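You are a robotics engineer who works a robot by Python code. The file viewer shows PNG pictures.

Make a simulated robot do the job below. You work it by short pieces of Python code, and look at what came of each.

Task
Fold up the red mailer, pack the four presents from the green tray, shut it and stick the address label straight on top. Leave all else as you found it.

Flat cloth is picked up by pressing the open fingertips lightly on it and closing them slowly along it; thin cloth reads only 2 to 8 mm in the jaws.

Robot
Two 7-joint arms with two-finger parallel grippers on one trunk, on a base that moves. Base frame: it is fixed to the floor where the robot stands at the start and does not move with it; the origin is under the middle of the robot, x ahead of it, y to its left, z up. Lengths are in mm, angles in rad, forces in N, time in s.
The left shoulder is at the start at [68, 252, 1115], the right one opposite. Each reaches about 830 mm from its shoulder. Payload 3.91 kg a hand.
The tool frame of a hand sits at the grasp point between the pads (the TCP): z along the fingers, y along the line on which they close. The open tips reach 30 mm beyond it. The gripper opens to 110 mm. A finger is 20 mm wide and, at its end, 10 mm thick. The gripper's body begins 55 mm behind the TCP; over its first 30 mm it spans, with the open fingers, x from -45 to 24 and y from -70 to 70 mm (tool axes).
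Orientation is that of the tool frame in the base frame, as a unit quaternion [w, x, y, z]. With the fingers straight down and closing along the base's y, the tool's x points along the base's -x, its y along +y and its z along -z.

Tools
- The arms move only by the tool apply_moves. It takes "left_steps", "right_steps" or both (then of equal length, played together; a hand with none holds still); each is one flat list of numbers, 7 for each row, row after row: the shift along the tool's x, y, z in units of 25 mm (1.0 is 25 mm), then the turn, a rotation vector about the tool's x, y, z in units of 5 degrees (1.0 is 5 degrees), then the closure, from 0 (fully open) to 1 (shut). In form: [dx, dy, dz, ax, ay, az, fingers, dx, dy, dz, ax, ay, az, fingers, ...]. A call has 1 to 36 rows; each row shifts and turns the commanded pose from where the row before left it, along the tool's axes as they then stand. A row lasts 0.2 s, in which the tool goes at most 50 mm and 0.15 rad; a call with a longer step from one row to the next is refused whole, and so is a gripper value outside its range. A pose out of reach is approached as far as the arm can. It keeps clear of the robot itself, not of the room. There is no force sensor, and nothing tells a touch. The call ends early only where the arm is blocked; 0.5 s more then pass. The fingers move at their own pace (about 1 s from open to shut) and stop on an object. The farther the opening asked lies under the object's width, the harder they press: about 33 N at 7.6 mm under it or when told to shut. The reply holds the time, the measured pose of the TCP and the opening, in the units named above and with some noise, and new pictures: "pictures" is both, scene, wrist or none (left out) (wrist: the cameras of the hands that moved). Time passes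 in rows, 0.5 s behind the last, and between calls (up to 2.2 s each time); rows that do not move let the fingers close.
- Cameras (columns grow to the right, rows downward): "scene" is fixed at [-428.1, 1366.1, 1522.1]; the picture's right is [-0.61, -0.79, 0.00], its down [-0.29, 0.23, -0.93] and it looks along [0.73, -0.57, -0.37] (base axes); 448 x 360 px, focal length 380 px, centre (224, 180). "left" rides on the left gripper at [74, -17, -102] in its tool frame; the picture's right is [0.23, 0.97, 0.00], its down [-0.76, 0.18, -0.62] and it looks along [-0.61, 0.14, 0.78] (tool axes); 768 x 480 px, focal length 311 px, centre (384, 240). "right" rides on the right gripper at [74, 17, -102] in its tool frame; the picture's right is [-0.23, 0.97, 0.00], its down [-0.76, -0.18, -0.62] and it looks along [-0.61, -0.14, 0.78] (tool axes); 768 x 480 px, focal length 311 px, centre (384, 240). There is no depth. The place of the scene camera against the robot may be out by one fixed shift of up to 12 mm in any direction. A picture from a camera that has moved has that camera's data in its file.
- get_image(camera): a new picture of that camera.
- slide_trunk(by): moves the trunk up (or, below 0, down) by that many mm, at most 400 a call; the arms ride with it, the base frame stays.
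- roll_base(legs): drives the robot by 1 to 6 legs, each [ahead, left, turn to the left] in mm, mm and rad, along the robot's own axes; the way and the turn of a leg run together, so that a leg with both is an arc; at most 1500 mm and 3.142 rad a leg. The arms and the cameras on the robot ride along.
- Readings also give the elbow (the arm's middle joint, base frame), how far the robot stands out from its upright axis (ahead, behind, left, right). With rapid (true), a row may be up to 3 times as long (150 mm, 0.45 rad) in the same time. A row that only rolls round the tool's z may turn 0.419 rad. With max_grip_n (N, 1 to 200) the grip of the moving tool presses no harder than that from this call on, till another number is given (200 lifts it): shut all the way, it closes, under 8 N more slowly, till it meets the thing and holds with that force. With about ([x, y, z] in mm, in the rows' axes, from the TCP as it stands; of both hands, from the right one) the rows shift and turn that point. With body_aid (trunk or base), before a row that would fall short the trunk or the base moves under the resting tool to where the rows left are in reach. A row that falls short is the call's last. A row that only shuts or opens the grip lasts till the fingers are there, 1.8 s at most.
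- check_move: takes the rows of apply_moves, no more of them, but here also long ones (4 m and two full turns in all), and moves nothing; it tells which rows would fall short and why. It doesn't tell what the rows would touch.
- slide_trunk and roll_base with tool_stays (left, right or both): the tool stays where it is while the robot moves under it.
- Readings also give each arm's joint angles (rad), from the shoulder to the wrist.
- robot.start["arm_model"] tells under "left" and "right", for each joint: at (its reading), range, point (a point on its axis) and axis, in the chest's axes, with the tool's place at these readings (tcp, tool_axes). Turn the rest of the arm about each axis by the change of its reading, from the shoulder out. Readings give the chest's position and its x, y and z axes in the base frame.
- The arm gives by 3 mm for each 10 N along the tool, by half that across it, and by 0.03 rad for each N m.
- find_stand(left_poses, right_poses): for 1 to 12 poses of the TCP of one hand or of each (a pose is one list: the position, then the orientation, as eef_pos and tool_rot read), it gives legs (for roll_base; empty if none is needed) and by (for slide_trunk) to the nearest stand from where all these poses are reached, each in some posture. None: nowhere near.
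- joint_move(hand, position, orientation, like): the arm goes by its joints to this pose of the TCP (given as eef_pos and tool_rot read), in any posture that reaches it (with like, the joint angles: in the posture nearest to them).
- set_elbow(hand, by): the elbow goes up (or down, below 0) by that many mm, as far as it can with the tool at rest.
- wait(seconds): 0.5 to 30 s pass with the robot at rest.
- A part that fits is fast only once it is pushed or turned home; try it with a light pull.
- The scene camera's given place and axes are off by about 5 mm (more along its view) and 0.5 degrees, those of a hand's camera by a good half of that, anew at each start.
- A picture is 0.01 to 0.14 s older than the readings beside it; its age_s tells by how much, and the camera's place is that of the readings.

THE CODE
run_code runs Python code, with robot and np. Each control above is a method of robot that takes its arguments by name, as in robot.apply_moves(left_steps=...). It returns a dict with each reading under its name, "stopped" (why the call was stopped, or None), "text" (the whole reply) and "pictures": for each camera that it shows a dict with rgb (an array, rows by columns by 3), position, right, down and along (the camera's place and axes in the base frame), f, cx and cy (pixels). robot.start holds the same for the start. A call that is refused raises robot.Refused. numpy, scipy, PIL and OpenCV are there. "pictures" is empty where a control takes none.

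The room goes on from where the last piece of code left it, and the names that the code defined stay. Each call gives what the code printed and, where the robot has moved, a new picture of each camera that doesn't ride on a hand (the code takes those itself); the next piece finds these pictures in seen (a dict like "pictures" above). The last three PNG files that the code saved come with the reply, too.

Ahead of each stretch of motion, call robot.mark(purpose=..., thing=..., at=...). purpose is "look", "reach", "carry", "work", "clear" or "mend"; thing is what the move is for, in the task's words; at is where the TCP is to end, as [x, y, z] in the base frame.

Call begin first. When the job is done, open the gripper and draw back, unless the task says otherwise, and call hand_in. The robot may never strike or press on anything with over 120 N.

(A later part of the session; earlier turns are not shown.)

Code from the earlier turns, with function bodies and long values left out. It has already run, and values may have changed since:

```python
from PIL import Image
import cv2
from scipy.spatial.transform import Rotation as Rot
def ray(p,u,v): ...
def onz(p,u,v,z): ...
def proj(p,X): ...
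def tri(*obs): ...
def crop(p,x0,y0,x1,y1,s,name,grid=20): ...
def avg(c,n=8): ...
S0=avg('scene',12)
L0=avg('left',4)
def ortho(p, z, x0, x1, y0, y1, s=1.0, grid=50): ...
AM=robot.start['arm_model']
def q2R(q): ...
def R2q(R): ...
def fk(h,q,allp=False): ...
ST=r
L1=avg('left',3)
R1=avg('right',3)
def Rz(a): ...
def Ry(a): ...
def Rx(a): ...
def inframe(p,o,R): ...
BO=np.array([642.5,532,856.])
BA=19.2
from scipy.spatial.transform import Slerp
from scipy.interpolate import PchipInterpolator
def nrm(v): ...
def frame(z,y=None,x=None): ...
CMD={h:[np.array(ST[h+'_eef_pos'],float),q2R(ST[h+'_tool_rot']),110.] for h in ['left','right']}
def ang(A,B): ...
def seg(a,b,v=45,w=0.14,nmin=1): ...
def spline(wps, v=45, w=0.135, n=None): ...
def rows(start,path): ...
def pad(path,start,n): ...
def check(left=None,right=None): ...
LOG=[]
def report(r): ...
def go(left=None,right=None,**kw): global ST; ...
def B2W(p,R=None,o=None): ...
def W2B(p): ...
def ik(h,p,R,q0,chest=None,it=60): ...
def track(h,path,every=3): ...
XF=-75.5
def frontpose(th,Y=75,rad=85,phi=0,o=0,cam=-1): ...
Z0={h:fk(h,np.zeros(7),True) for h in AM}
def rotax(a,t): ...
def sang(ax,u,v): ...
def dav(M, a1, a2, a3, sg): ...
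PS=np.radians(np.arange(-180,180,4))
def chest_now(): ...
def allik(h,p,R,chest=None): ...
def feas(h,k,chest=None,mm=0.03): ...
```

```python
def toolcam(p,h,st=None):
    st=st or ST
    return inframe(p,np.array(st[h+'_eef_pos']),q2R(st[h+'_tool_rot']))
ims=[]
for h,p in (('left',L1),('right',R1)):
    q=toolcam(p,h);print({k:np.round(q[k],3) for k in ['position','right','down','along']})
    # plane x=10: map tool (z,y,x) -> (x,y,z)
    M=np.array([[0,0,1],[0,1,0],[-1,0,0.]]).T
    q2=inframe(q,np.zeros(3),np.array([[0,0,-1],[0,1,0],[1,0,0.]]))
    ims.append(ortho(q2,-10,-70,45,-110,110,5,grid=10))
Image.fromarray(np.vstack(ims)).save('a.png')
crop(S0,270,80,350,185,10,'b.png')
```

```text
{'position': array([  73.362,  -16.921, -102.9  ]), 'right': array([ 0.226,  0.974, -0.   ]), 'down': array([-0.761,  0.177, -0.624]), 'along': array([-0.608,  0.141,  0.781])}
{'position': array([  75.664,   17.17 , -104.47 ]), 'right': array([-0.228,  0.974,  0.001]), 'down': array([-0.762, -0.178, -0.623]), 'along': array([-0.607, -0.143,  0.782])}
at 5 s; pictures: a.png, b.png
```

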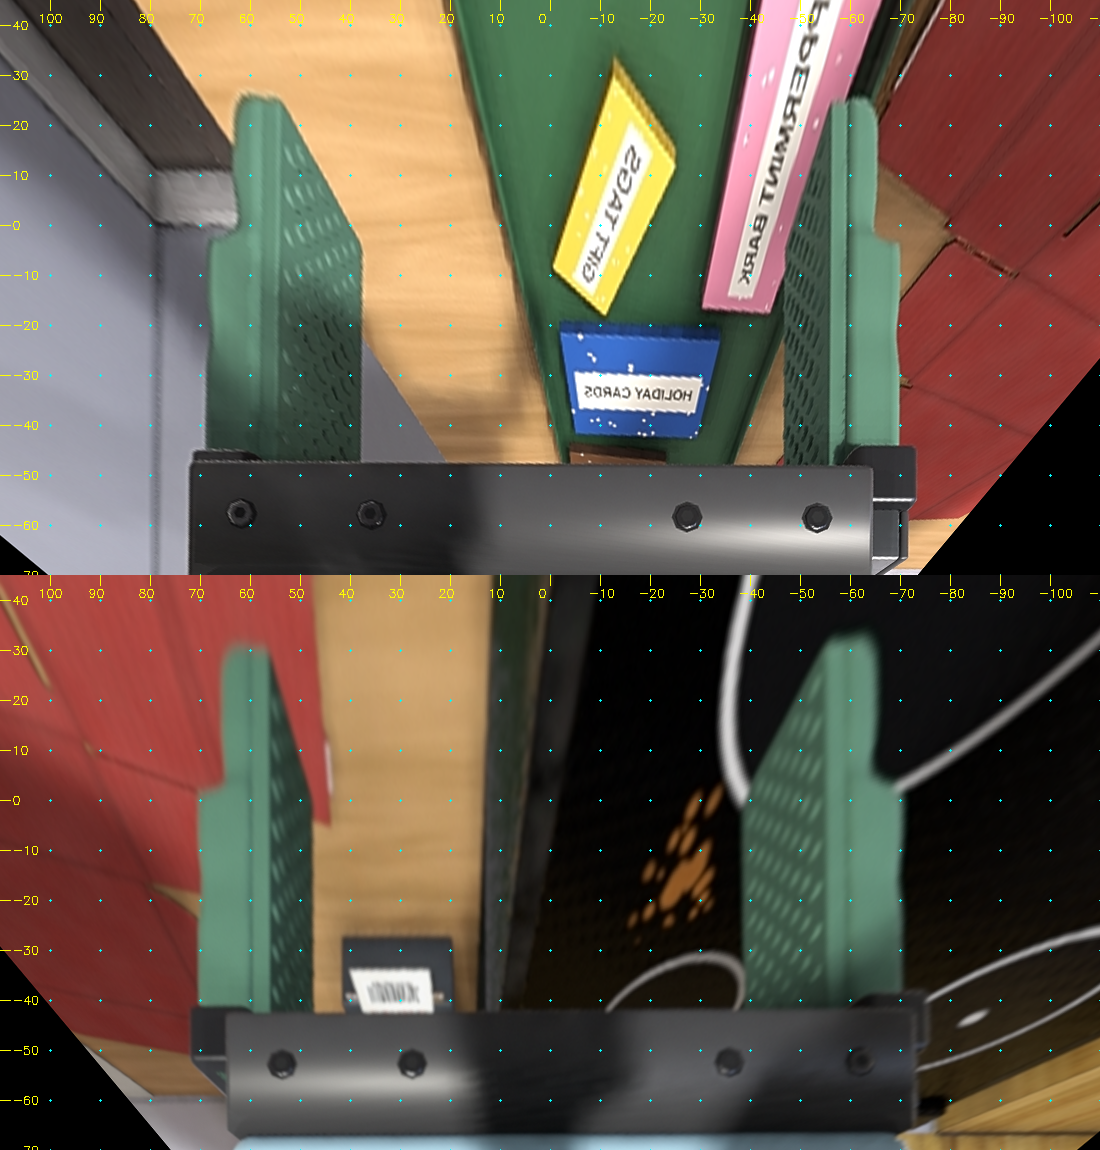

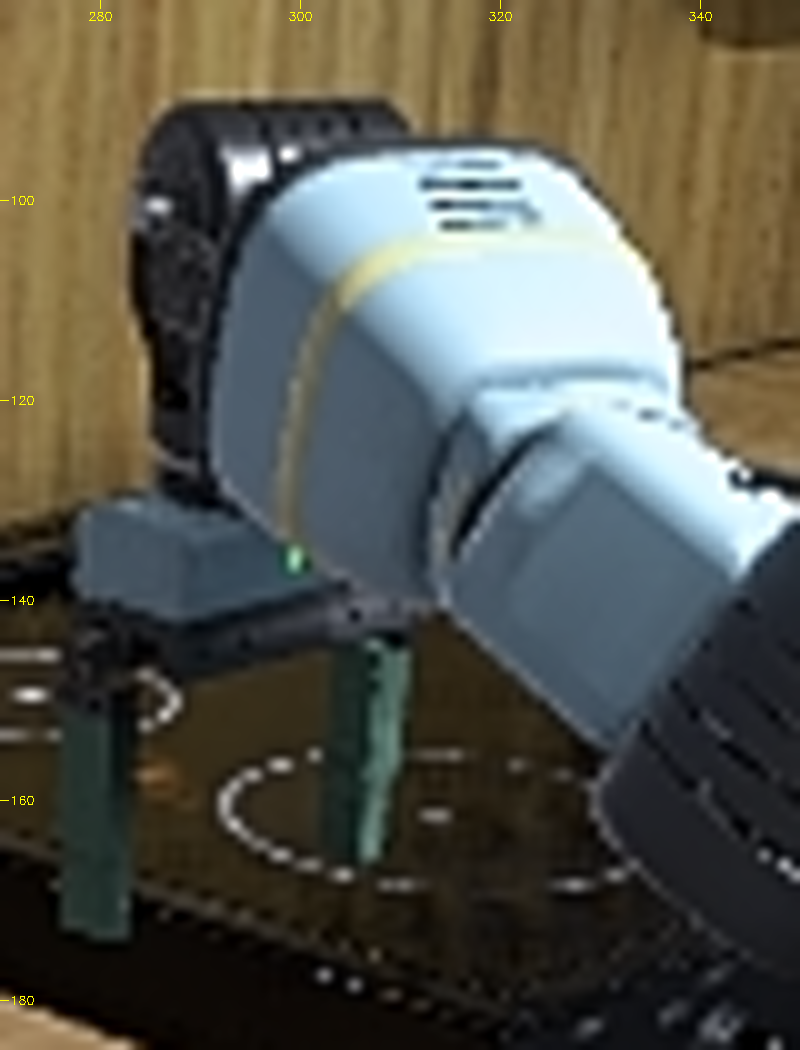

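```python
NOM={'left':dict(position=np.array([74,-17,-102.]),right=np.array([0.2272,0.9738,0]),down=np.array([-0.7612,0.1776,-0.6237]),along=np.array([-0.6074,0.1417,0.7817]),f=310.7,cx=384.,cy=240.),
     'right':dict(position=np.array([74,17,-102.]),right=np.array([-0.2272,0.9738,0]),down=np.array([-0.7612,-0.1776,-0.6237]),along=np.array([-0.6074,-0.1417,0.7817]),f=310.7,cx=384.,cy=240.)}
def big(p,x0,y0,x1,y1,s,lines=(),grid=10,gain=1.0):
    im=cv2.resize(p['rgb'][y0:y1,x0:x1],None,fx=s,fy=s,interpolation=cv2.INTER_CUBIC).copy()
    if gain!=1: im=np.clip(255*(im/255.)**(1/gain),0,255).astype(np.uint8)
    for L,col in lines:
        L=np.asarray(L,float)
        for a,b in zip(L[:-1],L[1:]):
            za,zb=(a-p['position'])@p['along'],(b-p['position'])@p['along']
            if za<10 and zb<10: continue
            if za<10: a=a+(b-a)*(10-za)/(zb-za)
            elif zb<10: b=b+(a-b)*(10-zb)/(za-zb)
            u=(proj(p,np.array([a,b]))-[x0,y0])*s-0.5
            cv2.line(im,tuple((u[0]*8).astype(int).tolist()),tuple((u[1]*8).astype(int).tolist()),col,1,cv2.LINE_AA,3)
    if grid:
        for x in range((x0//grid+1)*grid,x1,grid):
            cv2.line(im,(int((x-x0)*s),0),(int((x-x0)*s),8),(255,255,0),1);cv2.putText(im,str(x),(int((x-x0)*s)-12,20),0,0.4,(255,255,0),1)
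        for y in range((y0//grid+1)*grid,y1,grid):
            cv2.line(im,(0,int((y-y0)*s)),(8,int((y-y0)*s)),(255,255,0),1);cv2.putText(im,str(y),(10,int((y-y0)*s)+4),0,0.4,(255,255,0),1)
    return im
def padl(w): return [([[10,s*w/2,-50],[10,s*w/2,30],[-10,s*w/2,30],[-10,s*w/2,-50]],(255,0,255)) for s in (1,-1)]
def sv(im,n): Image.fromarray(im).save(n+'.png')
pl=dict(NOM['left'],rgb=L1['rgb']);pr=dict(NOM['right'],rgb=R1['rgb'])
sv(np.hstack([big(pl,160,130,280,290,6,padl(109.8)),big(pl,465,175,585,335,6,padl(109.8))]),'a')
sv(np.hstack([big(pr,190,175,310,335,6,padl(110)),big(pr,485,130,605,290,6,padl(110))]),'b')
```

```text
at 5 s; pictures: a.png, b.png
```

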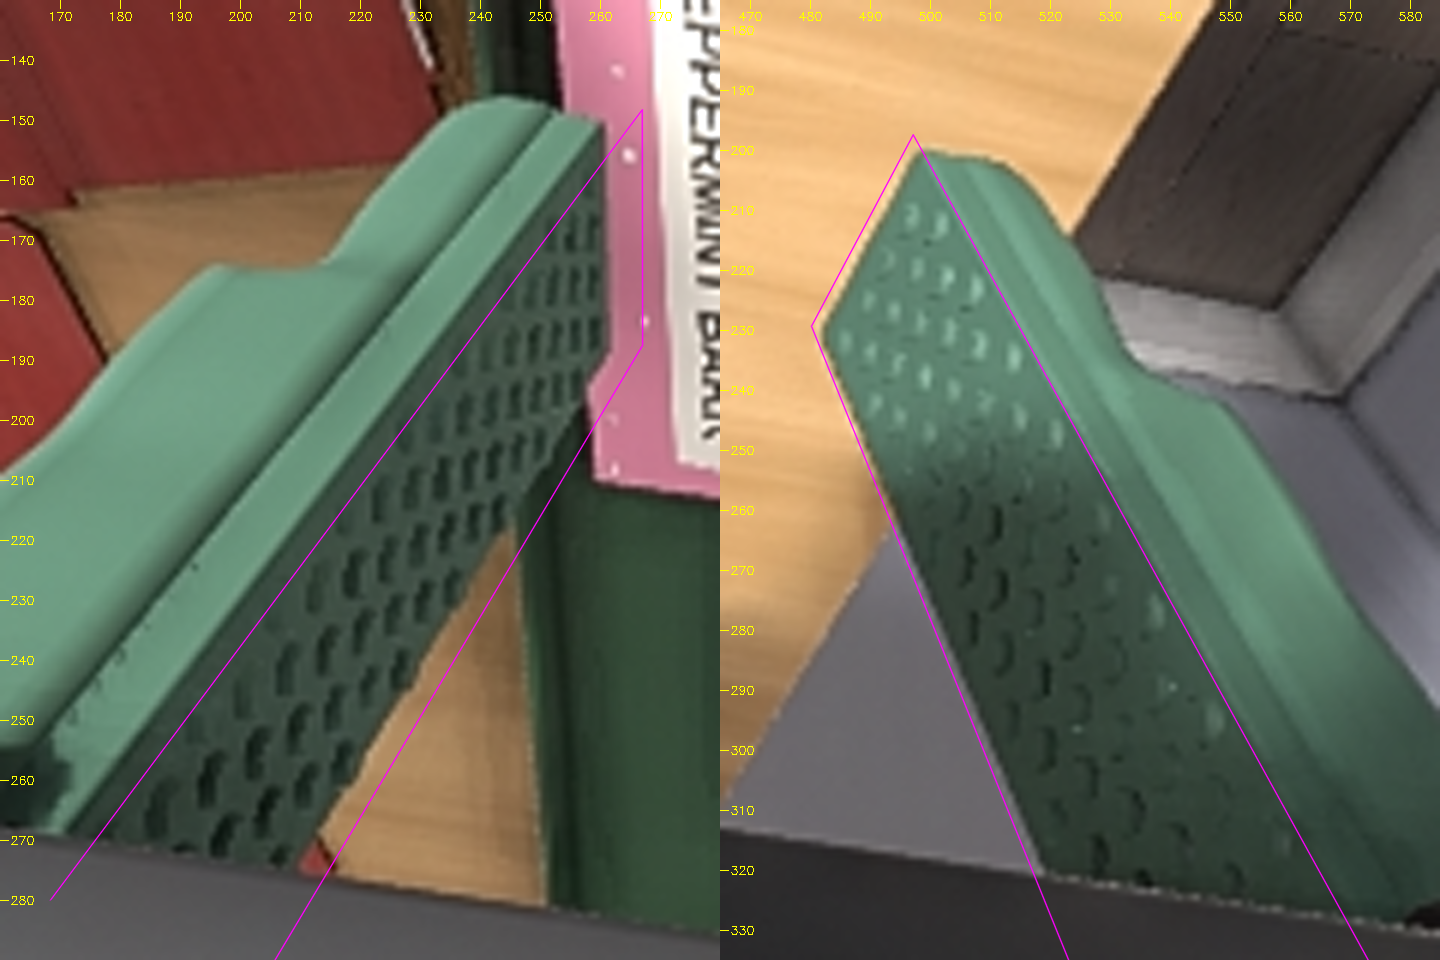

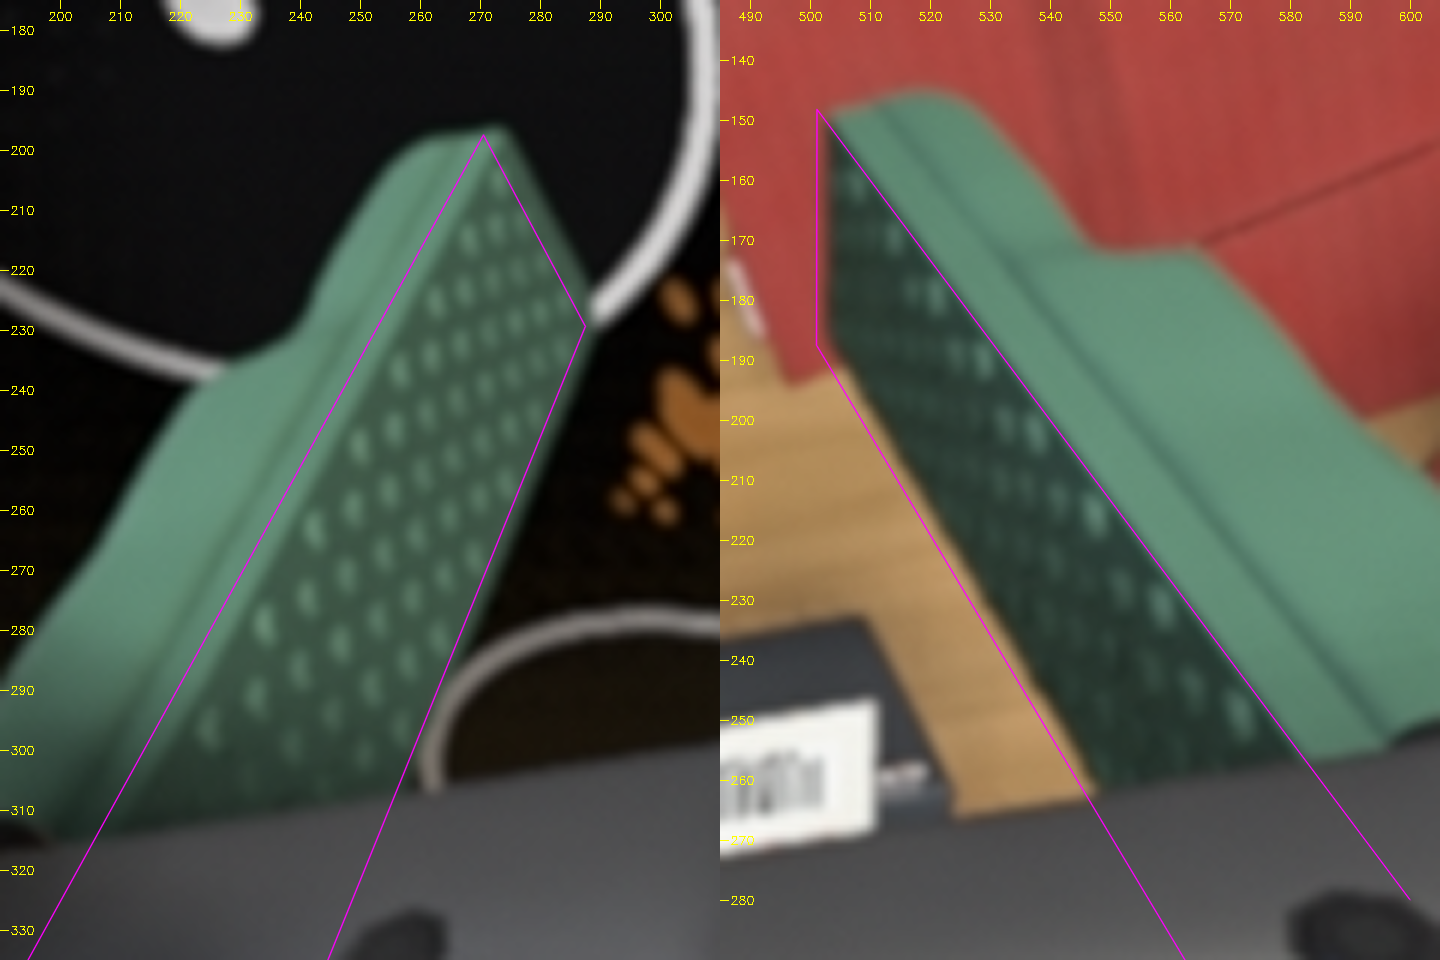

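```python
from scipy.optimize import least_squares
def pert(p,x):
    q=dict(p);q['position']=p['position']+x[:3];R=Rot.from_rotvec(np.radians(x[3:6])).as_matrix()
    for k in ['right','down','along']: q[k]=R@p[k]
    return q
OBS={'left':([((1,-1),(260.5,150.3)),((-1,-1),(261.2,188.5)),((1,1),(498,200.2)),((-1,1),(481.7,230.5))],[((1,-1),(170.5,268.5)),((-1,-1),(209,275)),((-1,1),(519,321))],54.9),
     'right':([((1,-1),(274,196.5)),((-1,-1),(289.7,226.7)),((1,1),(503,148.7)),((-1,1),(503,186))],[((1,-1),(210,314)),((-1,-1),(259,306)),((-1,1),(548,262)),((1,1),(582,256))],55)}
def fres(h,q,hw=9.7):
    pts,lns,w=OBS[h];r=[]
    for (a,b),uv in pts: r+=list((proj(q,[a*hw,b*w,30])-uv)/0.7)
    for (a,b),uv in lns:
        A,B=proj(q,[[a*hw,b*w,30],[a*10,b*w,-40]]);d=nrm(B-A);e=np.array(uv)-A;r.append((d[0]*e[1]-d[1]*e[0])/0.7)
    return r
MNT={}
for h in NOM:
    s=least_squares(lambda x:np.r_[fres(h,pert(NOM[h],x)),x[:3]/3,x[3:]/0.25],np.zeros(6));print(h,s.x.round(2),s.fun.round(1))
    MNT[h]=pert(NOM[h],s.x)
def camat(h,p,R,rgb):
    m=MNT[h];q=dict(m,rgb=rgb,tcp=np.array(p),R=R,h=h);q['position']=p+R@m['position']
    for k in ['right','down','along']: q[k]=R@m[k]
    return q
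def snap(h,n=4):
    ps=[robot.get_image(camera=h)['pictures'][h] for i in range(n)]
    rgb=np.mean([q['rgb'].astype(float) for q in ps],0).round().astype(np.uint8)
    return retool(h,dict({k:np.mean([q[k] for q in ps],0) for k in ['position','right','down','along']},rgb=rgb))
def retool(h,p):
    N=NOM[h];A=np.stack([p[k] for k in ['right','down','along']],1);Bm=np.stack([N[k] for k in ['right','down','along']],1)
    R=Rot.from_matrix(A@Bm.T).as_matrix();return camat(h,p['position']-R@N['position'],R,p['rgb'])
L0c,L1c,R1c=retool('left',L0),retool('left',L1),retool('right',R1)
print([robot.get_image(camera='left')['pictures']['left']['position'] for i in range(3)])
print(L1c['tcp'],R1c['tcp'])
ims=[ortho(inframe(p,BO,Rz(BA)),0,-170,170,-300,300,2.2,grid=20) for p in (L1c,R1c,L0c)]
for n,i in zip('abc',ims): sv(i,n)
```

```text
left [-1.27  0.47  4.56 -0.35 -0.03  0.05] [ 0.6 -0.6  0.4  0.9  0.6 -1.1 -0.4  0.9 -0.9  0.9 -0.9 -0.4  0.2  1.5
 -1.4 -0.1  0.2]
right [ 0.99 -0.47 -1.    0.28 -0.24 -0.08] [ 0.1 -0.   0.6  0.8 -0.2 -0.3 -0.7  0.4 -0.1 -0.1 -1.   1.2  0.3 -0.2
 -0.3  1.1 -0.9 -0.3]
[array([ 415.7,  954.7, 1219.1]), array([ 415.7,  954.7, 1219.1]), array([ 415.7,  954.7, 1219.1])]
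[ 488.6934016   975.78229191 1117.13676991] [ 610.2435083   157.44637869 1159.53535193]
at 5 s; pictures: a.png, b.png, c.png
```

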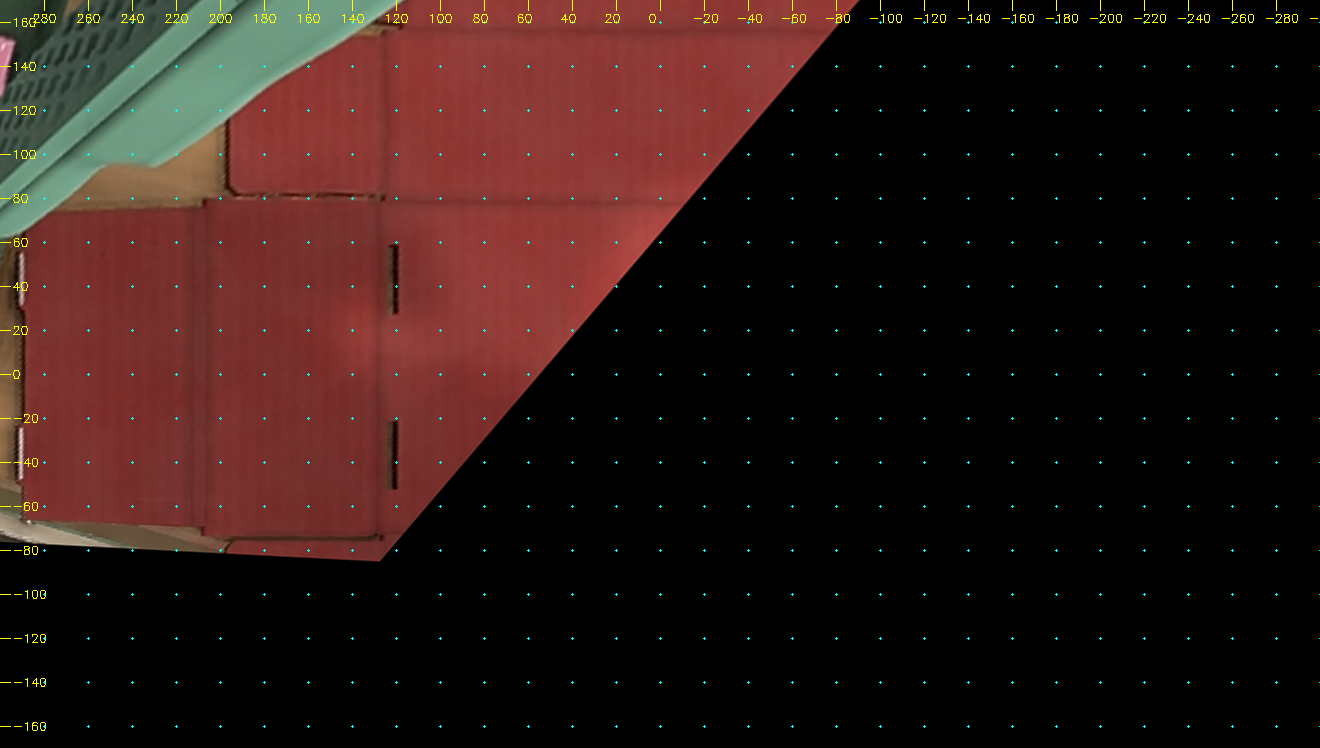

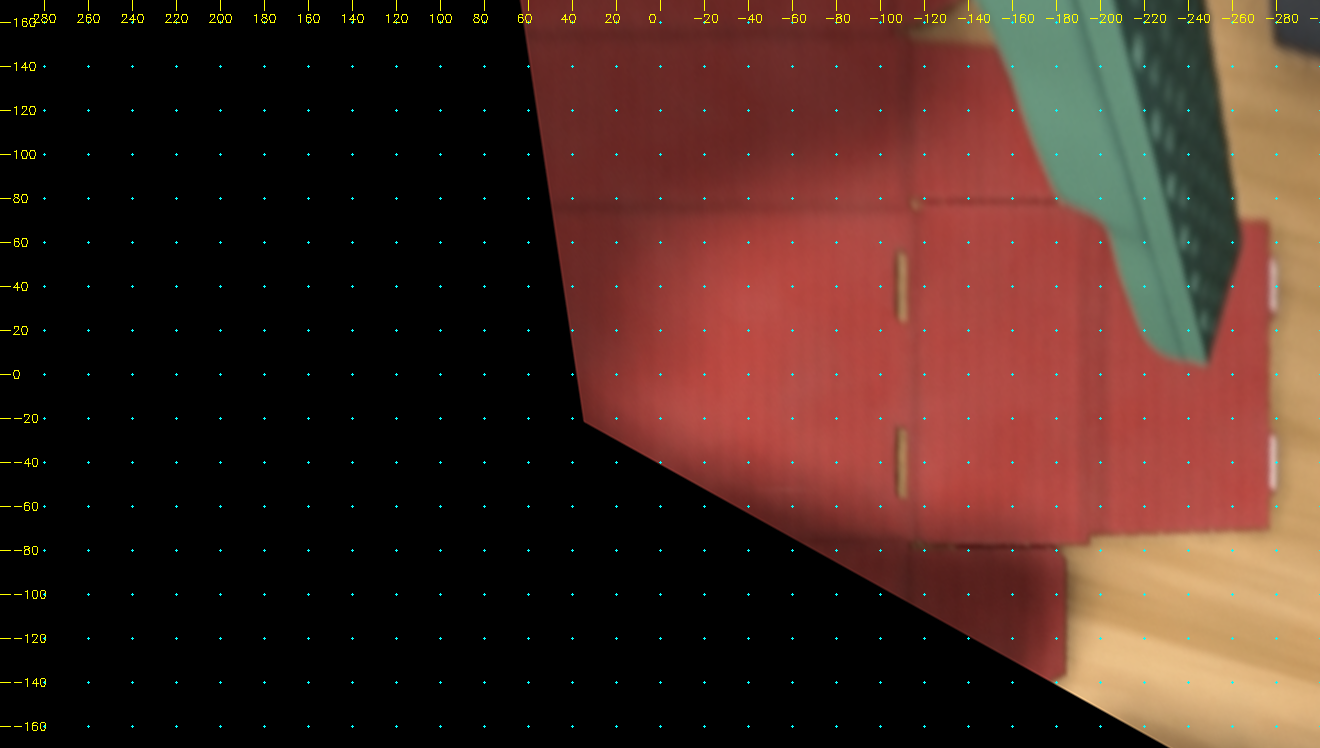

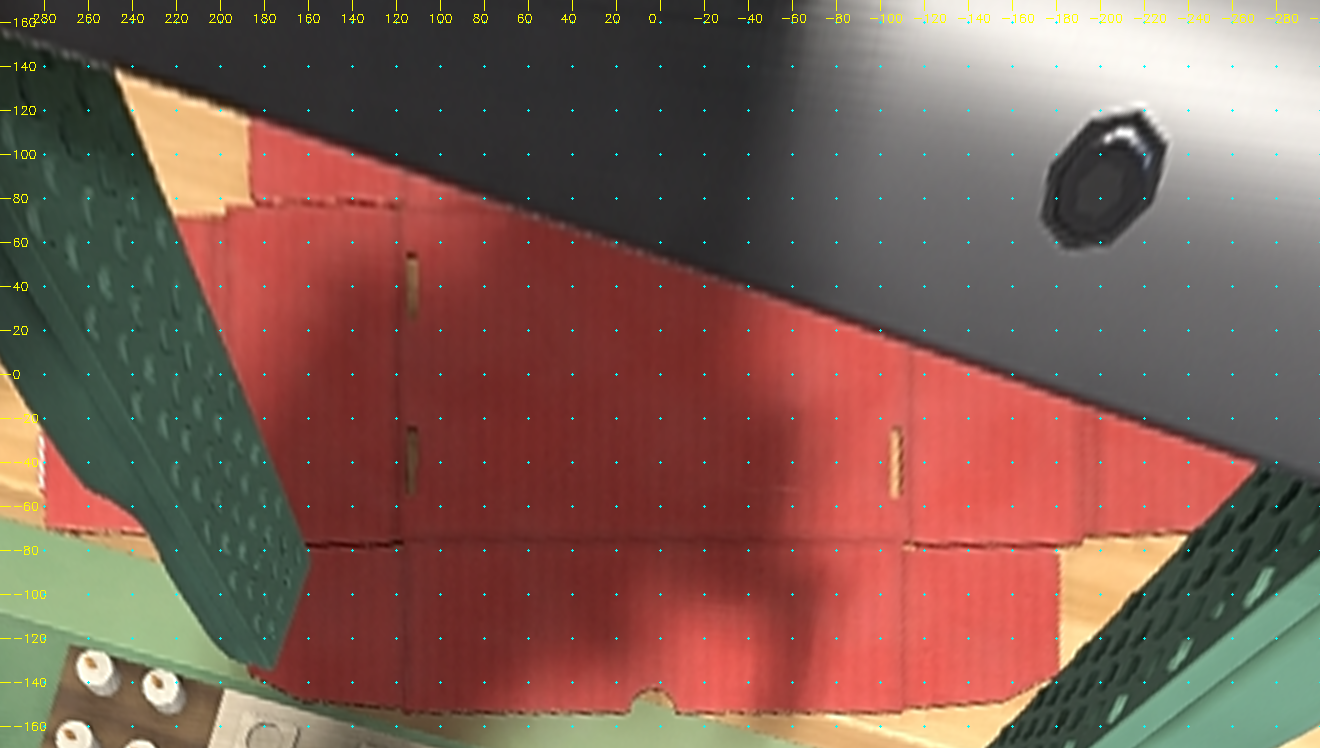

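```python
BO=np.array([642.8,532.3,850.8]);BA=19.2
D=dict(bx=76,by=117,H=78.5,ey=114,el=71,Hb=79.5,LL=149,ly=107,dl=72,T=71,so=80,ss=6.5,si=77)
ANG={k:0. for k in 'f b lid tuck dl dr efl efr ebl ebr sl1 sl2 sl3 sr1 sr2 sr3'.split()}
def Tm(R=np.eye(3),t=(0,0,0)):
    M=np.eye(4);M[:3,:3]=R;M[:3,3]=t;return M
def ap(M,P): P=np.asarray(P,float);return P@M[:3,:3].T+M[:3,3]
def panels(a=None,M0=None,d=None):
    a={**ANG,**(a or {})};d={**D,**(d or {})};M0=Tm(Rz(BA),BO) if M0 is None else M0
    bx,by,H,ey,el,Hb,LL,ly,dl,T,so,ss,si=[d[k] for k in 'bx by H ey el Hb LL ly dl T so ss si'.split()]
    o={};F={}
    def add(n,M,pts): F[n]=M;o[n]=ap(M,[[x,y,0] for x,y in pts])
    add('base',M0,[(-bx,-by),(bx,-by),(bx,by),(-bx,by)])
    Mf=M0@Tm(Ry(a['f']),(-bx,0,0));add('f',Mf,[(0,-ey),(0,ey),(-H,ey),(-H,11),(-H+8,7.5),(-H+11,0),(-H+8,-7.5),(-H,-11),(-H,-ey)])
    Mb=M0@Tm(Ry(-a['b']),(bx,0,0));add('b',Mb,[(0,-ey),(0,ey),(Hb,ey),(Hb,-ey)])
    Ml=Mb@Tm(Ry(-a['lid']),(Hb,0,0));add('lid',Ml,[(0,-ly),(0,ly),(LL,ly),(LL,-ly)])
    Mt=Ml@Tm(Ry(-a['tuck']),(LL,0,0));add('tuck',Mt,[(0,-ly),(0,ly),(T-22,ly-6),(T-6,ly-14),(T,ly-28),(T,-ly+28),(T-6,-ly+14),(T-22,-ly+6)])
    for s,n in ((1,'l'),(-1,'r')):
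        add('ef'+n,Mf@Tm(Rx(s*a['ef'+n]),(0,s*ey,0)),[(-2,0),(-2,s*el),(-62,s*el),(-72,s*(el-22)),(-H+2,0)])
        add('eb'+n,Mb@Tm(Rx(s*a['eb'+n]),(0,s*ey,0)),[(2,0),(2,s*el),(62,s*el),(72,s*(el-22)),(H-2,0)])
        add('d'+n,Ml@Tm(Rx(s*a['d'+n]),(0,s*ly,0)),[(3,0),(14,s*27),(40,s*55),(62,s*68),(85,s*dl),(122,s*dl),(LL-2,0)])
        M1=M0@Tm(Rx(s*a['s'+n+'1']),(0,s*by,0));add('s'+n+'1',M1,[(-77,0),(77,0),(77,s*so),(-77,s*so)])
        M2=M1@Tm(Rx(s*a['s'+n+'2']),(0,s*so,0));add('s'+n+'2',M2,[(-73,0),(73,0),(73,s*ss),(-73,s*ss)])
        M3=M2@Tm(Rx(s*a['s'+n+'3']),(0,s*ss,0));add('s'+n+'3',M3,[(-73,0),(73,0),(70.5,s*si),(-70.5,s*si)])
        for k,c in enumerate((-40.5,40.5)):
            add('slot'+n+str(k),M0,[(c-15.5,s*109),(c+15.5,s*109),(c+15.5,s*113),(c-15.5,s*113)])
            add('tab'+n+str(k),M3,[(c-13,s*si),(c+13,s*si),(c+12,s*(si+3)),(c-12,s*(si+3))])
    return o,F
def blines(a=None,M0=None,only=None,d=None):
    o,_=panels(a,M0,d);return [(np.vstack([p,p[:1]]),(0,255,255)) for n,p in o.items() if only is None or n in only]
def gboxes(w):
    return {'f+':([-10,w/2,0],[10,w/2+10,30]),'f-':([-10,-w/2-10,0],[10,-w/2,30]),'g+':([-10,w/2,-55],[10,w/2+15,0]),'g-':([-10,-w/2-15,-55],[10,-w/2,0]),
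            'body':([-45,-70,-85],[24,70,-55]),'rear':([-45,-62,-115],[35,62,-85]),'wrist':([-45,-45,-235],[45,45,-115]),'cam':([35,-35,-122],[92,35,-88])}
def gpts(k,step=8):
    out={}
    for n,(lo,hi) in gboxes(k[2]).items():
        g=np.stack(np.meshgrid(*[np.linspace(l,h,max(2,int((h-l)/step)+1)) for l,h in zip(lo,hi)],indexing='ij'),-1).reshape(-1,3)
        g=g[(np.isclose(g,lo)|np.isclose(g,hi)).any(1)];out[n]=g@k[1].T+k[0]
    return out
def gdist(k,P):
    q=(P-k[0])@k[1];r={}
    for n,(lo,hi) in gboxes(k[2]).items():
        e=np.maximum(np.array(lo)-q,q-np.array(hi));r[n]=float(np.where((e<0).all(1),e.max(1),np.linalg.norm(np.maximum(e,0),axis=1)).min())
    return r
def ppts(poly,step=5):
    c=poly.mean(0);out=[]
    for a,b in zip(poly,np.roll(poly,-1,0)):
        e=a+(b-a)*np.linspace(0,1,max(2,int(np.linalg.norm(b-a)/step)+1))[:,None]
        for t in np.linspace(0,1,max(2,int(np.linalg.norm((a+b)/2-c)/step)+1)): out.append(e+(c-e)*t)
    return np.vstack(out)
TZ=849.3
def ontable(P): return P[:,0]>508-0.047*(P[:,1]-500)
def clear(k,a=None,M0=None,other=None,lim=12):
    o,_=panels(a,M0);out=[]
    for n,p in o.items():
        if n[:4]=='slot' or n[:3]=='tab': continue
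        r=gdist(k,ppts(p));fi=min(r[x] for x in ('f+','f-','g+','g-'));bo=min((r[x],x) for x in ('body','rear','wrist','cam'))
        if fi<lim: out.append('%s/fing %.0f'%(n,fi))
        if bo[0]<lim: out.append('%s/%s %.0f'%(n,bo[1].upper(),bo[0]))
    G=gpts(k)
    for n,P in G.items():
        m=ontable(P)
        if m.any() and P[m,2].min()-TZ<lim: out.append('table/%s %.0f'%(n,P[m,2].min()-TZ))
    if other is not None:
        r=gdist(other,np.vstack(list(G.values())));out.append('other %.0f'%min(r.values()))
    return ', '.join(out)
def tip(p,z,o,x=None,y=None):
    R=frame(z,x=x,y=y);return B2W(np.array(p,float)-30*R[:,2],R,o)
def dirv(pitch,head):
    a,b=np.radians(pitch),np.radians(head);return np.array([np.cos(a)*np.cos(b),np.cos(a)*np.sin(b),-np.sin(a)])
def dp(h,path,q0=None,chest=None,step=0.45,low=True,verbose=True):
    prev=None;hist=[]
    for i,k in enumerate(path):
        o,d=allik(h,k[0],k[1],chest)
        if o is None: print(h,'row',i,'out of reach d=%.0f'%d);return None
        o=o[(o[:,7]>0)&((o[:,1]<1.57) if low else True)]
        if len(o)==0: print(h,'row',i,'no posture d=%.0f'%d);return None
        c=1/(o[:,7]+0.03)+np.maximum(0,TZ+110-o[:,11])*(o[:,9]>420)*0.2
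        if prev is None:
            cost=c+(0 if q0 is None else 30*((o[:,:7]-q0)**2).sum(1));bp=None
        else:
            dq=np.abs(o[:,None,:7]-prev[None,:,:7]);tc=pc[None,:]+30*(dq**2).sum(2)+1e4*(dq.max(2)>step)
            bp=tc.argmin(1);cost=tc.min(1)+c
        hist.append((o,bp));prev,pc=o,cost
    j=pc.argmin();res=[];tot=pc[j]
    for o,bp in hist[::-1]:
        res.append(o[j]);j=bp[j] if bp is not None else j
    res=np.array(res[::-1])
    if verbose: print(h,'jumps',int(tot//1e4),'min margin %.2f at'%res[:,7].min(),res[:,7].argmin(),'psi %.0f..%.0f'%(res[:,8].min(),res[:,8].max()),'q0',res[0,:7].round(2),'qN',res[-1,:7].round(2),'elb',res[0,9:].round(),res[-1,9:].round())
    return res
for n,p in (('a',L1c),('b',R1c),('c',L0c)): sv(big(p,0,0,768,360,2,blines(),grid=50),n)
```

```text
at 5 s; pictures: a.png, b.png, c.png
```

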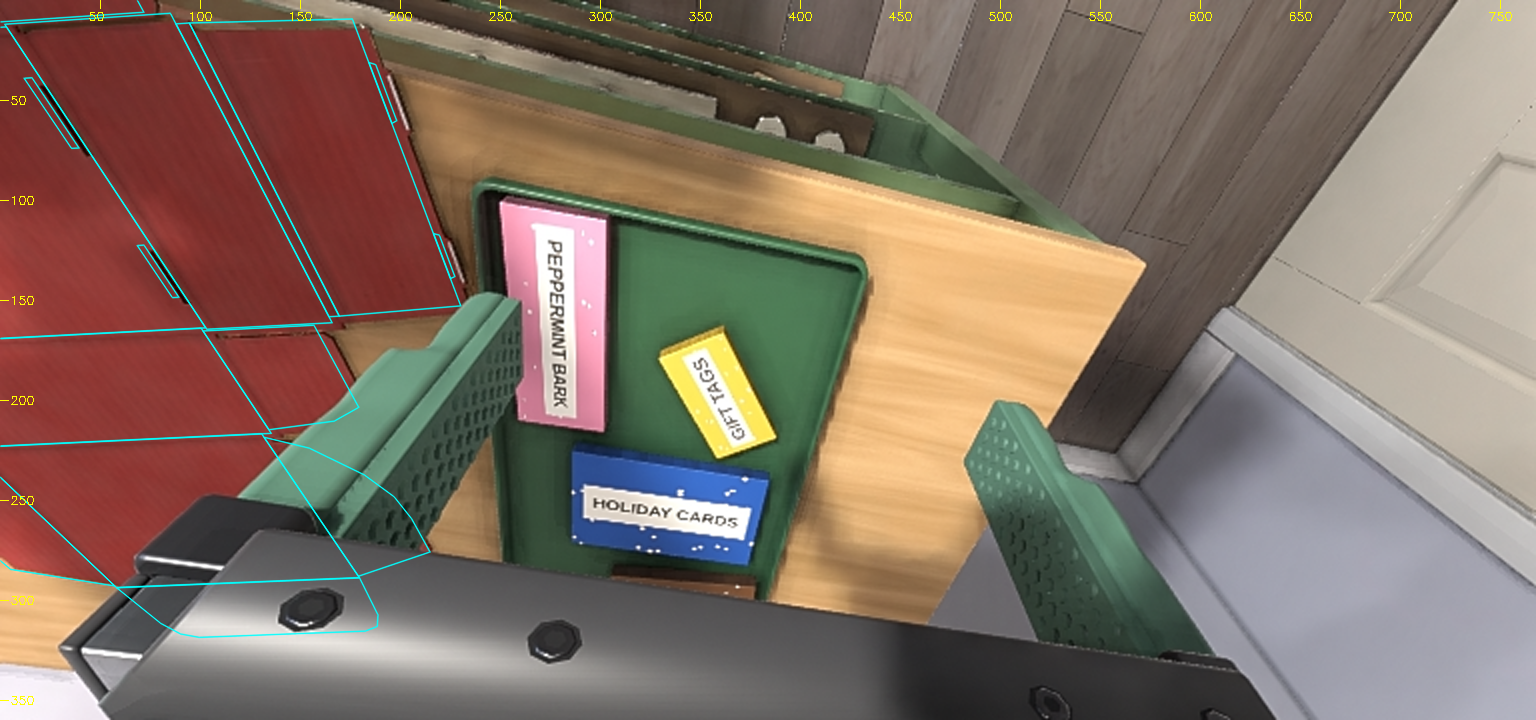

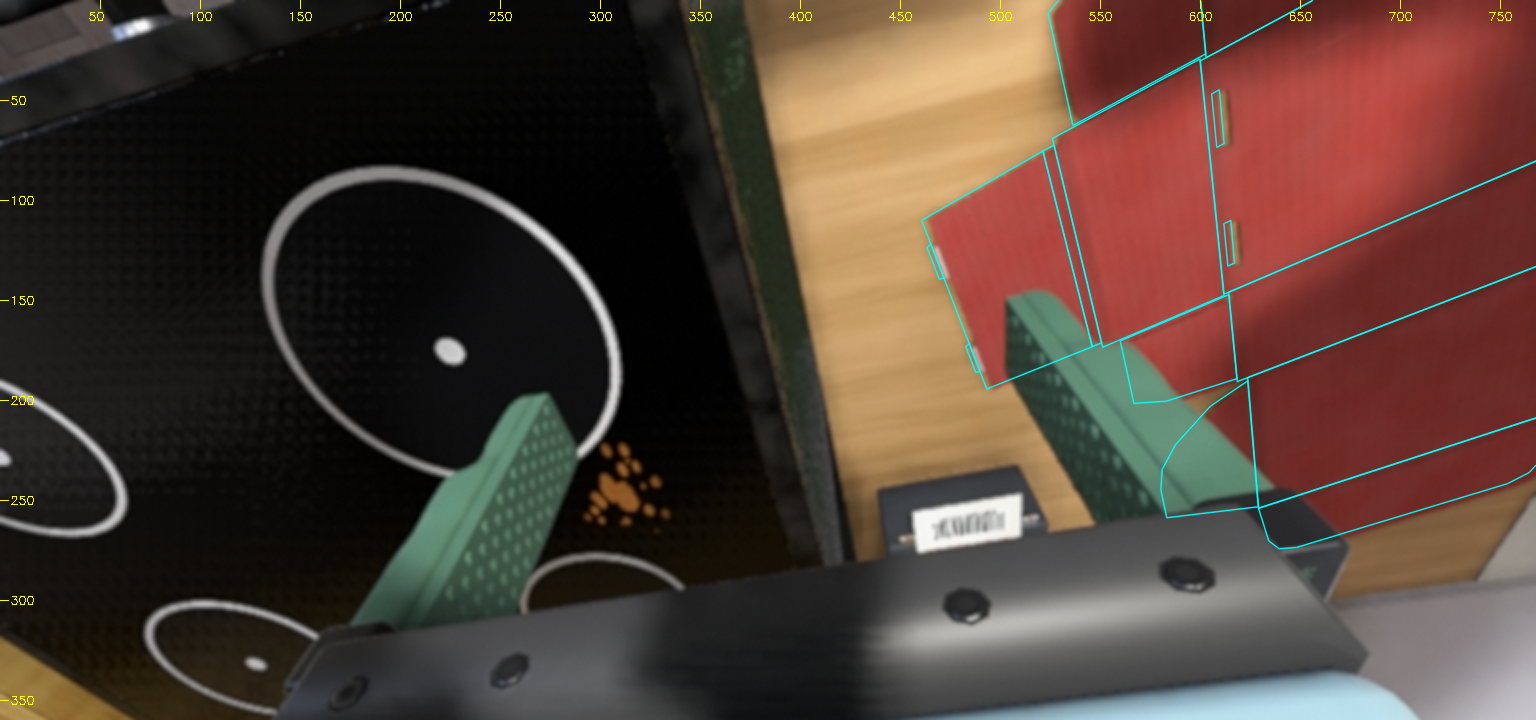

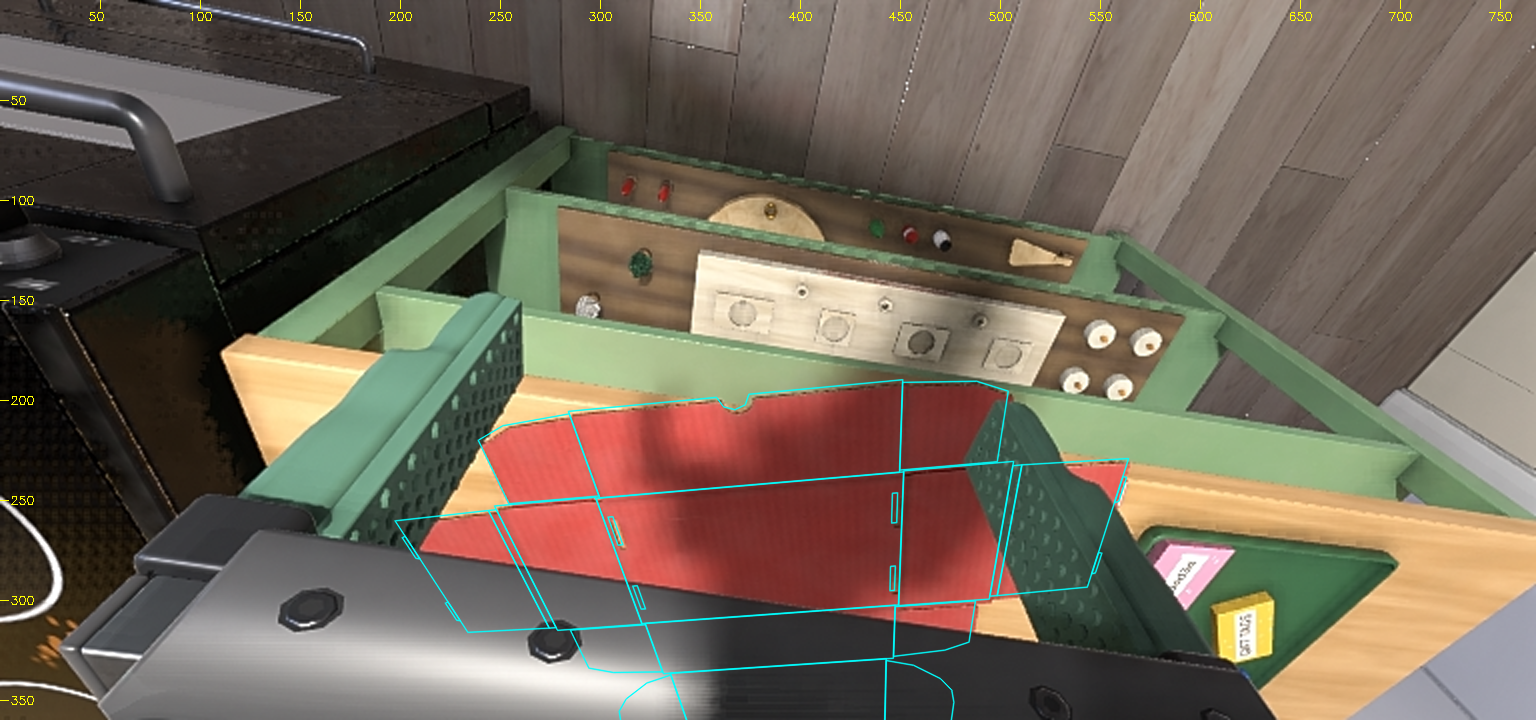

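```python
BO=BO+Rz(BA)@[1,2.5,0]
def frontstick(pitch,head,Y=80):
    z=dirv(pitch,head);out=[]
    for (X,Z) in [(-160,-38),(-143,-32),(-140,-10),(-135,15),(-122,35),(-103,48),(-85,54),(-65,55),(-50,55)]:
        out.append(tip([X,Y,Z],z,0,x=Rz(head)@[0,-1,0]))
    return out
for pitch,head in ((35,0),(45,0),(45,15),(55,0),(55,15),(45,-15),(60,-10)):
    print(pitch,head,end=' ');dp('right',frontstick(pitch,head))
hold=tip([50,30,-2],[0,-0.2,-1],40,x=[-1,0,0])
print(feas('left',hold));dp('left',[hold])
print('R pinch front')
for tilt in (0,20,35):
    for cam in (-1,1):
        k=tip([-76,-55,45],[0,np.sin(np.radians(tilt)),-np.cos(np.radians(tilt))],0,x=[0,cam,0]);print(tilt,cam,end=' ');dp('right',[k])
def flappose(b,lo,inc=25,head=0,cam=1,o=0):
    _,F=panels(dict(b=b,lid=lo-b,dl=inc));M=F['dl']
    z=np.array([np.sin(np.radians(head)),-np.cos(np.radians(head)),0]);R=M[:3,:3]@frame(z,x=[cam,0,0])
    return [ap(M,[90,45,0])-30*R[:,2],R,o]
for cam in (1,-1):
  for head in (0,20,35):
    path=[flappose(b,min(b,90),inc=25*max(0,1-b/90),head=head,cam=cam) for b in range(0,126,7)]
    print('flap cam',cam,'head',head,end=' ');dp('left',path)
```

```text
35 0 right jumps 0 min margin 0.17 at 4 psi 8..12 q0 [ 0.6   0.11 -1.41  2.3  -0.74 -1.68 -0.7 ] qN [ 0.81 -0.16 -1.1   2.2  -0.5  -1.78 -0.97] elb [286. 233. 782.] [355. 325. 810.]
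45 0 right jumps 0 min margin 0.18 at 3 psi 100..100 q0 [ 1.99 -0.2  -2.09  2.31  0.59 -1.82  0.76] qN [ 2.14  0.   -1.79  2.16  0.76 -1.62  0.37] elb [ 561.  346. 1072.] [ 578.  285. 1130.]
45 15 right jumps 0 min margin 0.09 at 3 psi 76..76 q0 [ 1.65  0.11 -1.93  2.4   0.22 -1.78  0.13] qN [ 1.78  0.17 -1.54  2.23  0.55 -1.63 -0.17] elb [547. 245. 967.] [ 567.  228. 1019.]
55 0 right jumps 0 min margin 0.22 at 3 psi 96..96 q0 [ 1.97 -0.1  -1.97  2.29  0.74 -1.71  0.62] qN [ 2.12  0.03 -1.69  2.08  0.95 -1.58  0.23] elb [ 569.  317. 1071.] [ 579.  275. 1126.]
55 15 right jumps 0 min margin 0.15 at 0 psi 80..80 q0 [ 1.74  0.1  -1.85  2.36  0.52 -1.7   0.14] qN [ 1.88  0.15 -1.52  2.14  0.82 -1.6  -0.18] elb [560. 251. 998.] [ 576.  237. 1052.]
45 -15 right jumps 0 min margin 0.09 at 0 psi 100..108 q0 [ 1.99 -0.3  -2.05  2.19  0.79 -1.92  0.97] qN [ 2.25 -0.15 -1.84  2.04  0.95 -1.69  0.64] elb [ 547.  379. 1074.] [ 564.  333. 1163.]
60 -10 right jumps 0 min margin 0.27 at 0 psi 96..100 q0 [ 1.99 -0.13 -1.92  2.22  0.91 -1.7   0.73] qN [ 2.18 -0.03 -1.71  1.98  1.13 -1.58  0.36] elb [ 567.  327. 1078.] [ 575.  294. 1148.]
d=465 psi 40..144 best m=0.78 psi=96 q=[ 2.07  0.49 -1.72  1.71 -1.58  1.23 -1.64] elb=[ 519.  888. 1111.]
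left jumps 0 min margin 0.78 at 0 psi 96..96 q0 [ 2.07  0.49 -1.72  1.71 -1.58  1.23 -1.64] qN [ 2.07  0.49 -1.72  1.71 -1.58  1.23 -1.64] elb [ 519.  888. 1111.] [ 519.  888. 1111.]
R pinch front
0 -1 right jumps 0 min margin 0.55 at 0 psi 100..100 q0 [ 2.22  0.4  -1.73  1.96  1.66 -1.42 -0.31] qN [ 2.22  0.4  -1.73  1.96  1.66 -1.42 -0.31] elb [ 567.  153. 1158.] [ 567.  153. 1158.]
0 1 right jumps 0 min margin 0.55 at 0 psi 100..100 q0 [ 2.22  0.4  -1.73  1.96 -1.48  1.42 -0.31] qN [ 2.22  0.4  -1.73  1.96 -1.48  1.42 -0.31] elb [ 567.  153. 1158.] [ 567.  153. 1158.]
20 -1 right jumps 0 min margin 0.51 at 0 psi 76..76 q0 [ 1.81  0.59 -1.3   2.    1.58 -1.46 -0.48] qN [ 1.81  0.59 -1.3   2.    1.58 -1.46 -0.48] elb [ 540.   93. 1047.] [ 540.   93. 1047.]
20 1 right jumps 0 min margin 0.51 at 0 psi 76..76 q0 [ 1.81  0.59 -1.3   2.   -1.56  1.46 -0.48] qN [ 1.81  0.59 -1.3   2.   -1.56  1.46 -0.48] elb [ 540.   93. 1047.] [ 540.   93. 1047.]
35 -1 right jumps 0 min margin 0.52 at 0 psi 80..80 q0 [ 1.8   0.73 -1.37  1.99 -1.38  1.18  2.47] qN [ 1.8   0.73 -1.37  1.99 -1.38  1.18  2.47] elb [ 518.   53. 1050.] [ 518.   53. 1050.]
35 1 right jumps 0 min margin 0.52 at 0 psi 60..60 q0 [ 1.47  0.61 -0.95  1.99 -1.56  1.48 -0.64] qN [ 1.47  0.61 -0.95  1.99 -1.56  1.48 -0.64] elb [503.  80. 968.] [503.  80. 968.]
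flap cam 1 head 0 left jumps 0 min margin 0.47 at 17 psi 56..56 q0 [ 1.46  0.63 -0.74  0.94 -1.11  1.24  0.2 ] qN [ 0.73  0.91 -0.18  2.04 -0.89  0.84 -1.09] elb [452. 933. 971.] [ 281. 1005.  919.]
flap cam 1 head 20 left jumps 0 min margin 0.57 at 17 psi 16..36 q0 [ 1.08  0.54 -0.26  1.41 -1.68  1.03  0.53] qN [ 0.63  0.28  0.18  1.94 -1.07  1.22 -1.11] elb [393. 917. 889.] [285. 843. 803.]
flap cam 1 head 35 left jumps 0 min margin 0.67 at 17 psi 72..72 q0 [ 1.25  0.9  -0.92  1.63  1.27 -0.35 -2.01] qN [ 0.86  0.95 -0.72  1.84  0.27  0.93 -2.27] elb [373. 996. 963.] [ 300. 1006.  927.]
flap cam -1 head 0 left jumps 0 min margin 0.47 at 17 psi 40..56 q0 [ 1.46  0.63 -0.74  0.94  2.03 -1.24  0.2 ] qN [ 0.7   0.68  0.    2.04  2.02 -1.05 -0.92] elb [452. 933. 971.] [288. 955. 867.]
flap cam -1 head 20 left jumps 0 min margin 0.57 at 17 psi 16..36 q0 [ 1.08  0.54 -0.26  1.41  1.46 -1.03  0.53] qN [ 0.63  0.28  0.18  1.94  2.07 -1.22 -1.11] elb [393. 917. 889.] [285. 843. 803.]
flap cam -1 head 35 left jumps 0 min margin 0.67 at 17 psi 72..72 q0 [ 1.25  0.9  -0.92  1.63  1.27 -0.35  1.13] qN [ 0.86  0.95 -0.72  1.84  0.27  0.93  0.87] elb [373. 996. 963.] [ 300. 1006.  927.]
at 5 s; pictures: none, as the robot has not moved
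```

```python
def stickpose(th,pitch=58,head=-5,Y=80,s=27,r2=58):
    z=dirv(pitch,head);R=frame(z,x=Rz(head)@[0,-1,0]);up=R[:,1]*np.sign(R[2,1]);t=np.radians(th)
    e=np.array([-np.cos(t),0,np.sin(t)]);n=np.array([np.sin(t),0,np.cos(t)]);h0=np.array([-76,Y,-0.75])-0.75*n
    if th<=pitch: c=h0+78.5*e+s*z
    else: c=h0+e*np.interp(th,[pitch,90],[78.5-s,r2])
    return B2W(c-10*up-30*z,R,0)
Lhov=tip([48,30,70],[0,-0.15,-1],45,x=[-1,0,0])
s0=stickpose(0)
Rpre=[s0[0]+Rz(BA)@[-22,0,45],s0[1],0]
pl=spline([CMD['left'],Lhov]);pr=spline([CMD['right'],Rpre])
check(left=pl);check(right=pr)
st=[stickpose(t) for t in range(0,121,10)]
res=dp('right',[Rpre]+st)
hold=tip([48,30,-2],[0,-0.15,-1],45,x=[-1,0,0])
for t,k in zip(range(0,121,10),st): print(t,W2B(k[0]).round(),clear(k,dict(f=t),other=hold))
```

```text
left hand would fall short: row 11 (row 11: joint 2 at its end (1 is at the shoulder); short by 43.0 mm and 0.017 rad; another posture of the arm reaches the last pose; with body_aid the robot looks for a place from which the rows are in reach)
right hand would fall short: row 9, 10, 11, 12, 13, 14 (row 9: joint 2, 4 at its end (1 is at the shoulder); short by 35.0 mm and 0.122 rad; the last pose is in reach with the trunk moved by 50.0 mm; with body_aid the robot looks for a place from which the rows are in reach)
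right jumps 0 min margin 0.18 at 0 psi 100..100 q0 [ 2.13 -0.13 -1.82  2.33  1.01 -1.72  0.72] qN [ 2.17 -0.01 -1.74  2.04  1.04 -1.55  0.34] elb [ 569.  328. 1126.] [ 576.  289. 1141.]
0 [-165.   81.   -4.] f/fing 0, other 95
10 [-163.   81.    9.] f/fing 0, other 90
20 [-160.   81.   23.] f/fing 0, other 85
30 [-154.   81.   35.] f/fing 0, other 80
40 [-147.   81.   46.] f/fing 0, other 72
50 [-137.   81.   56.] f/fing 1, other 62
60 [-127.   82.   64.] f/fing 1, other 52
70 [-119.   82.   70.] f/fing 0, other 46
80 [-111.   82.   74.] f/fing 1, other 39
90 [-101.   82.   77.] f/fing 0, other 32
100 [-91.  82.  77.] f/fing 0, other 23
110 [-81.  82.  74.] f/fing -0, other 13
120 [-72.  82.  70.] f/fing -0, other 6
at 5 s; pictures: scene
```

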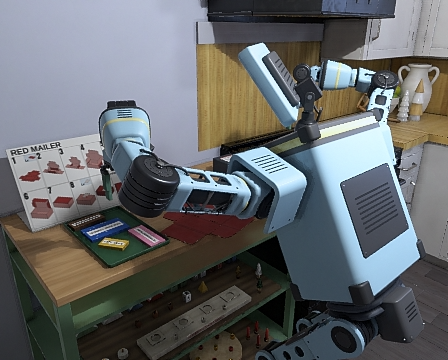

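```python
zh=dirv(55,-90)
hold=tip([52,85,1.5],zh,0,x=[-1,0,0])
st=[stickpose(t,pitch=54,head=0,Y=76,s=26) for t in range(0,121,10)]
for t,k in zip(range(0,121,10),st): print(t,W2B(k[0]).round(),clear(k,dict(f=t),other=hold))
Lhov=tip([30,120,95],dirv(62,-90),110,x=[-1,0,0])
Rhov=tip([-175,50,85],dirv(62,0),110,x=[0,-1,0])
rl=dp('left',spline([Lhov,hold]),q0=np.array([1.8,0.6,-1.3,1.7,1.6,-1.2,1.2]))
rr=dp('right',spline([Rhov,st[0]])+st,q0=np.array([2.1,0,-1.8,2.3,1,-1.7,0.7]))
def simj(h,q1):
    C,c0=chest_now();q0=np.array(ST[h+'_joint angles'])
    for t in np.linspace(0,1,9):
        P_,T_,pts,_=fk(h,q0+(q1-q0)*t,True);print(round(t,2),(C@P_+c0).round(),(C@T_[:,2]).round(2),'elb',(C@pts[3]+c0).round())
simj('left',rl[0,:7]);simj('right',rr[0,:7])
```

```text
0 [-165.   76.   -4.] f/fing 1, other 106
10 [-164.   76.   10.] f/fing 1, other 102
20 [-160.   76.   23.] f/fing 1, other 97
30 [-155.   76.   35.] f/fing 1, other 91
40 [-147.   76.   46.] f/fing 1, other 83
50 [-137.   76.   56.] f/fing 1, other 75
60 [-129.   76.   64.] f/fing 1, other 68
70 [-121.   76.   69.] f/fing 1, other 62
80 [-112.   76.   73.] f/fing 1, other 54
90 [-102.   76.   76.] f/fing 1, other 47
100 [-92.  76.  75.] f/fing 1, other 39
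110 [-83.  76.  72.] f/fing 1, other 31
120 [-73.  76.  68.] f/fing 1, other 25
left jumps 0 min margin 0.47 at 0 psi 80..80 q0 [ 1.81  0.92 -1.28  2.04  1.58 -1.19  1.35] qN [ 1.66  0.87 -1.31  1.94  1.48 -1.02  1.26] elb [ 424. 1000. 1064.] [ 426.  989. 1028.]
right jumps 0 min margin 0.10 at 0 psi 100..100 q0 [ 2.19 -0.   -1.73  2.41  1.08 -1.67  0.58] qN [ 2.15  0.03 -1.76  2.11  0.93 -1.54  0.3 ] elb [ 576.  286. 1148.] [ 578.  276. 1136.]
0.0 [ 488.  975. 1117.] [ 0.  0. -1.] elb [ 202. 1056. 1225.]
0.12 [ 503.  976. 1077.] [ 0.06 -0.1  -0.99] elb [ 204. 1068. 1184.]
0.25 [ 525.  961. 1038.] [ 0.1  -0.2  -0.98] elb [ 217. 1074. 1145.]
0.38 [ 551.  932. 1005.] [ 0.14 -0.28 -0.95] elb [ 240. 1075. 1110.]
0.5 [578. 891. 980.] [ 0.16 -0.35 -0.92] elb [ 270. 1070. 1082.]
0.62 [603. 840. 962.] [ 0.17 -0.41 -0.9 ] elb [ 306. 1060. 1063.]
0.75 [623. 782. 951.] [ 0.17 -0.45 -0.88] elb [ 345. 1044. 1053.]
0.88 [634. 722. 945.] [ 0.17 -0.47 -0.86] elb [ 386. 1025. 1054.]
1.0 [638. 664. 941.] [ 0.17 -0.48 -0.86] elb [ 424. 1000. 1064.]
0.0 [ 612.  157. 1158.] [-0. -0. -1.] elb [ 357.  -12. 1307.]
0.12 [ 588.   71. 1107.] [ 0.03  0.08 -1.  ] elb [ 304.  -66. 1240.]
0.25 [ 575.   56. 1029.] [ 0.02  0.21 -0.98] elb [ 290.  -92. 1150.]
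0.38 [583. 113. 960.] [-0.01  0.32 -0.95] elb [ 319.  -84. 1063.]
0.5 [595. 219. 927.] [-0.04  0.38 -0.93] elb [ 384.  -46. 1002.]
0.62 [587. 340. 928.] [-0.03  0.36 -0.93] elb [464.  19. 984.]
0.75 [549. 445. 942.] [ 0.06  0.29 -0.95] elb [ 535.  102. 1012.]
0.88 [494. 511. 944.] [ 0.24  0.22 -0.95] elb [ 576.  194. 1073.]
1.0 [453. 531. 924.] [ 0.48  0.17 -0.86] elb [ 576.  286. 1148.]
at 5 s; pictures: none, as the robot has not moved
```

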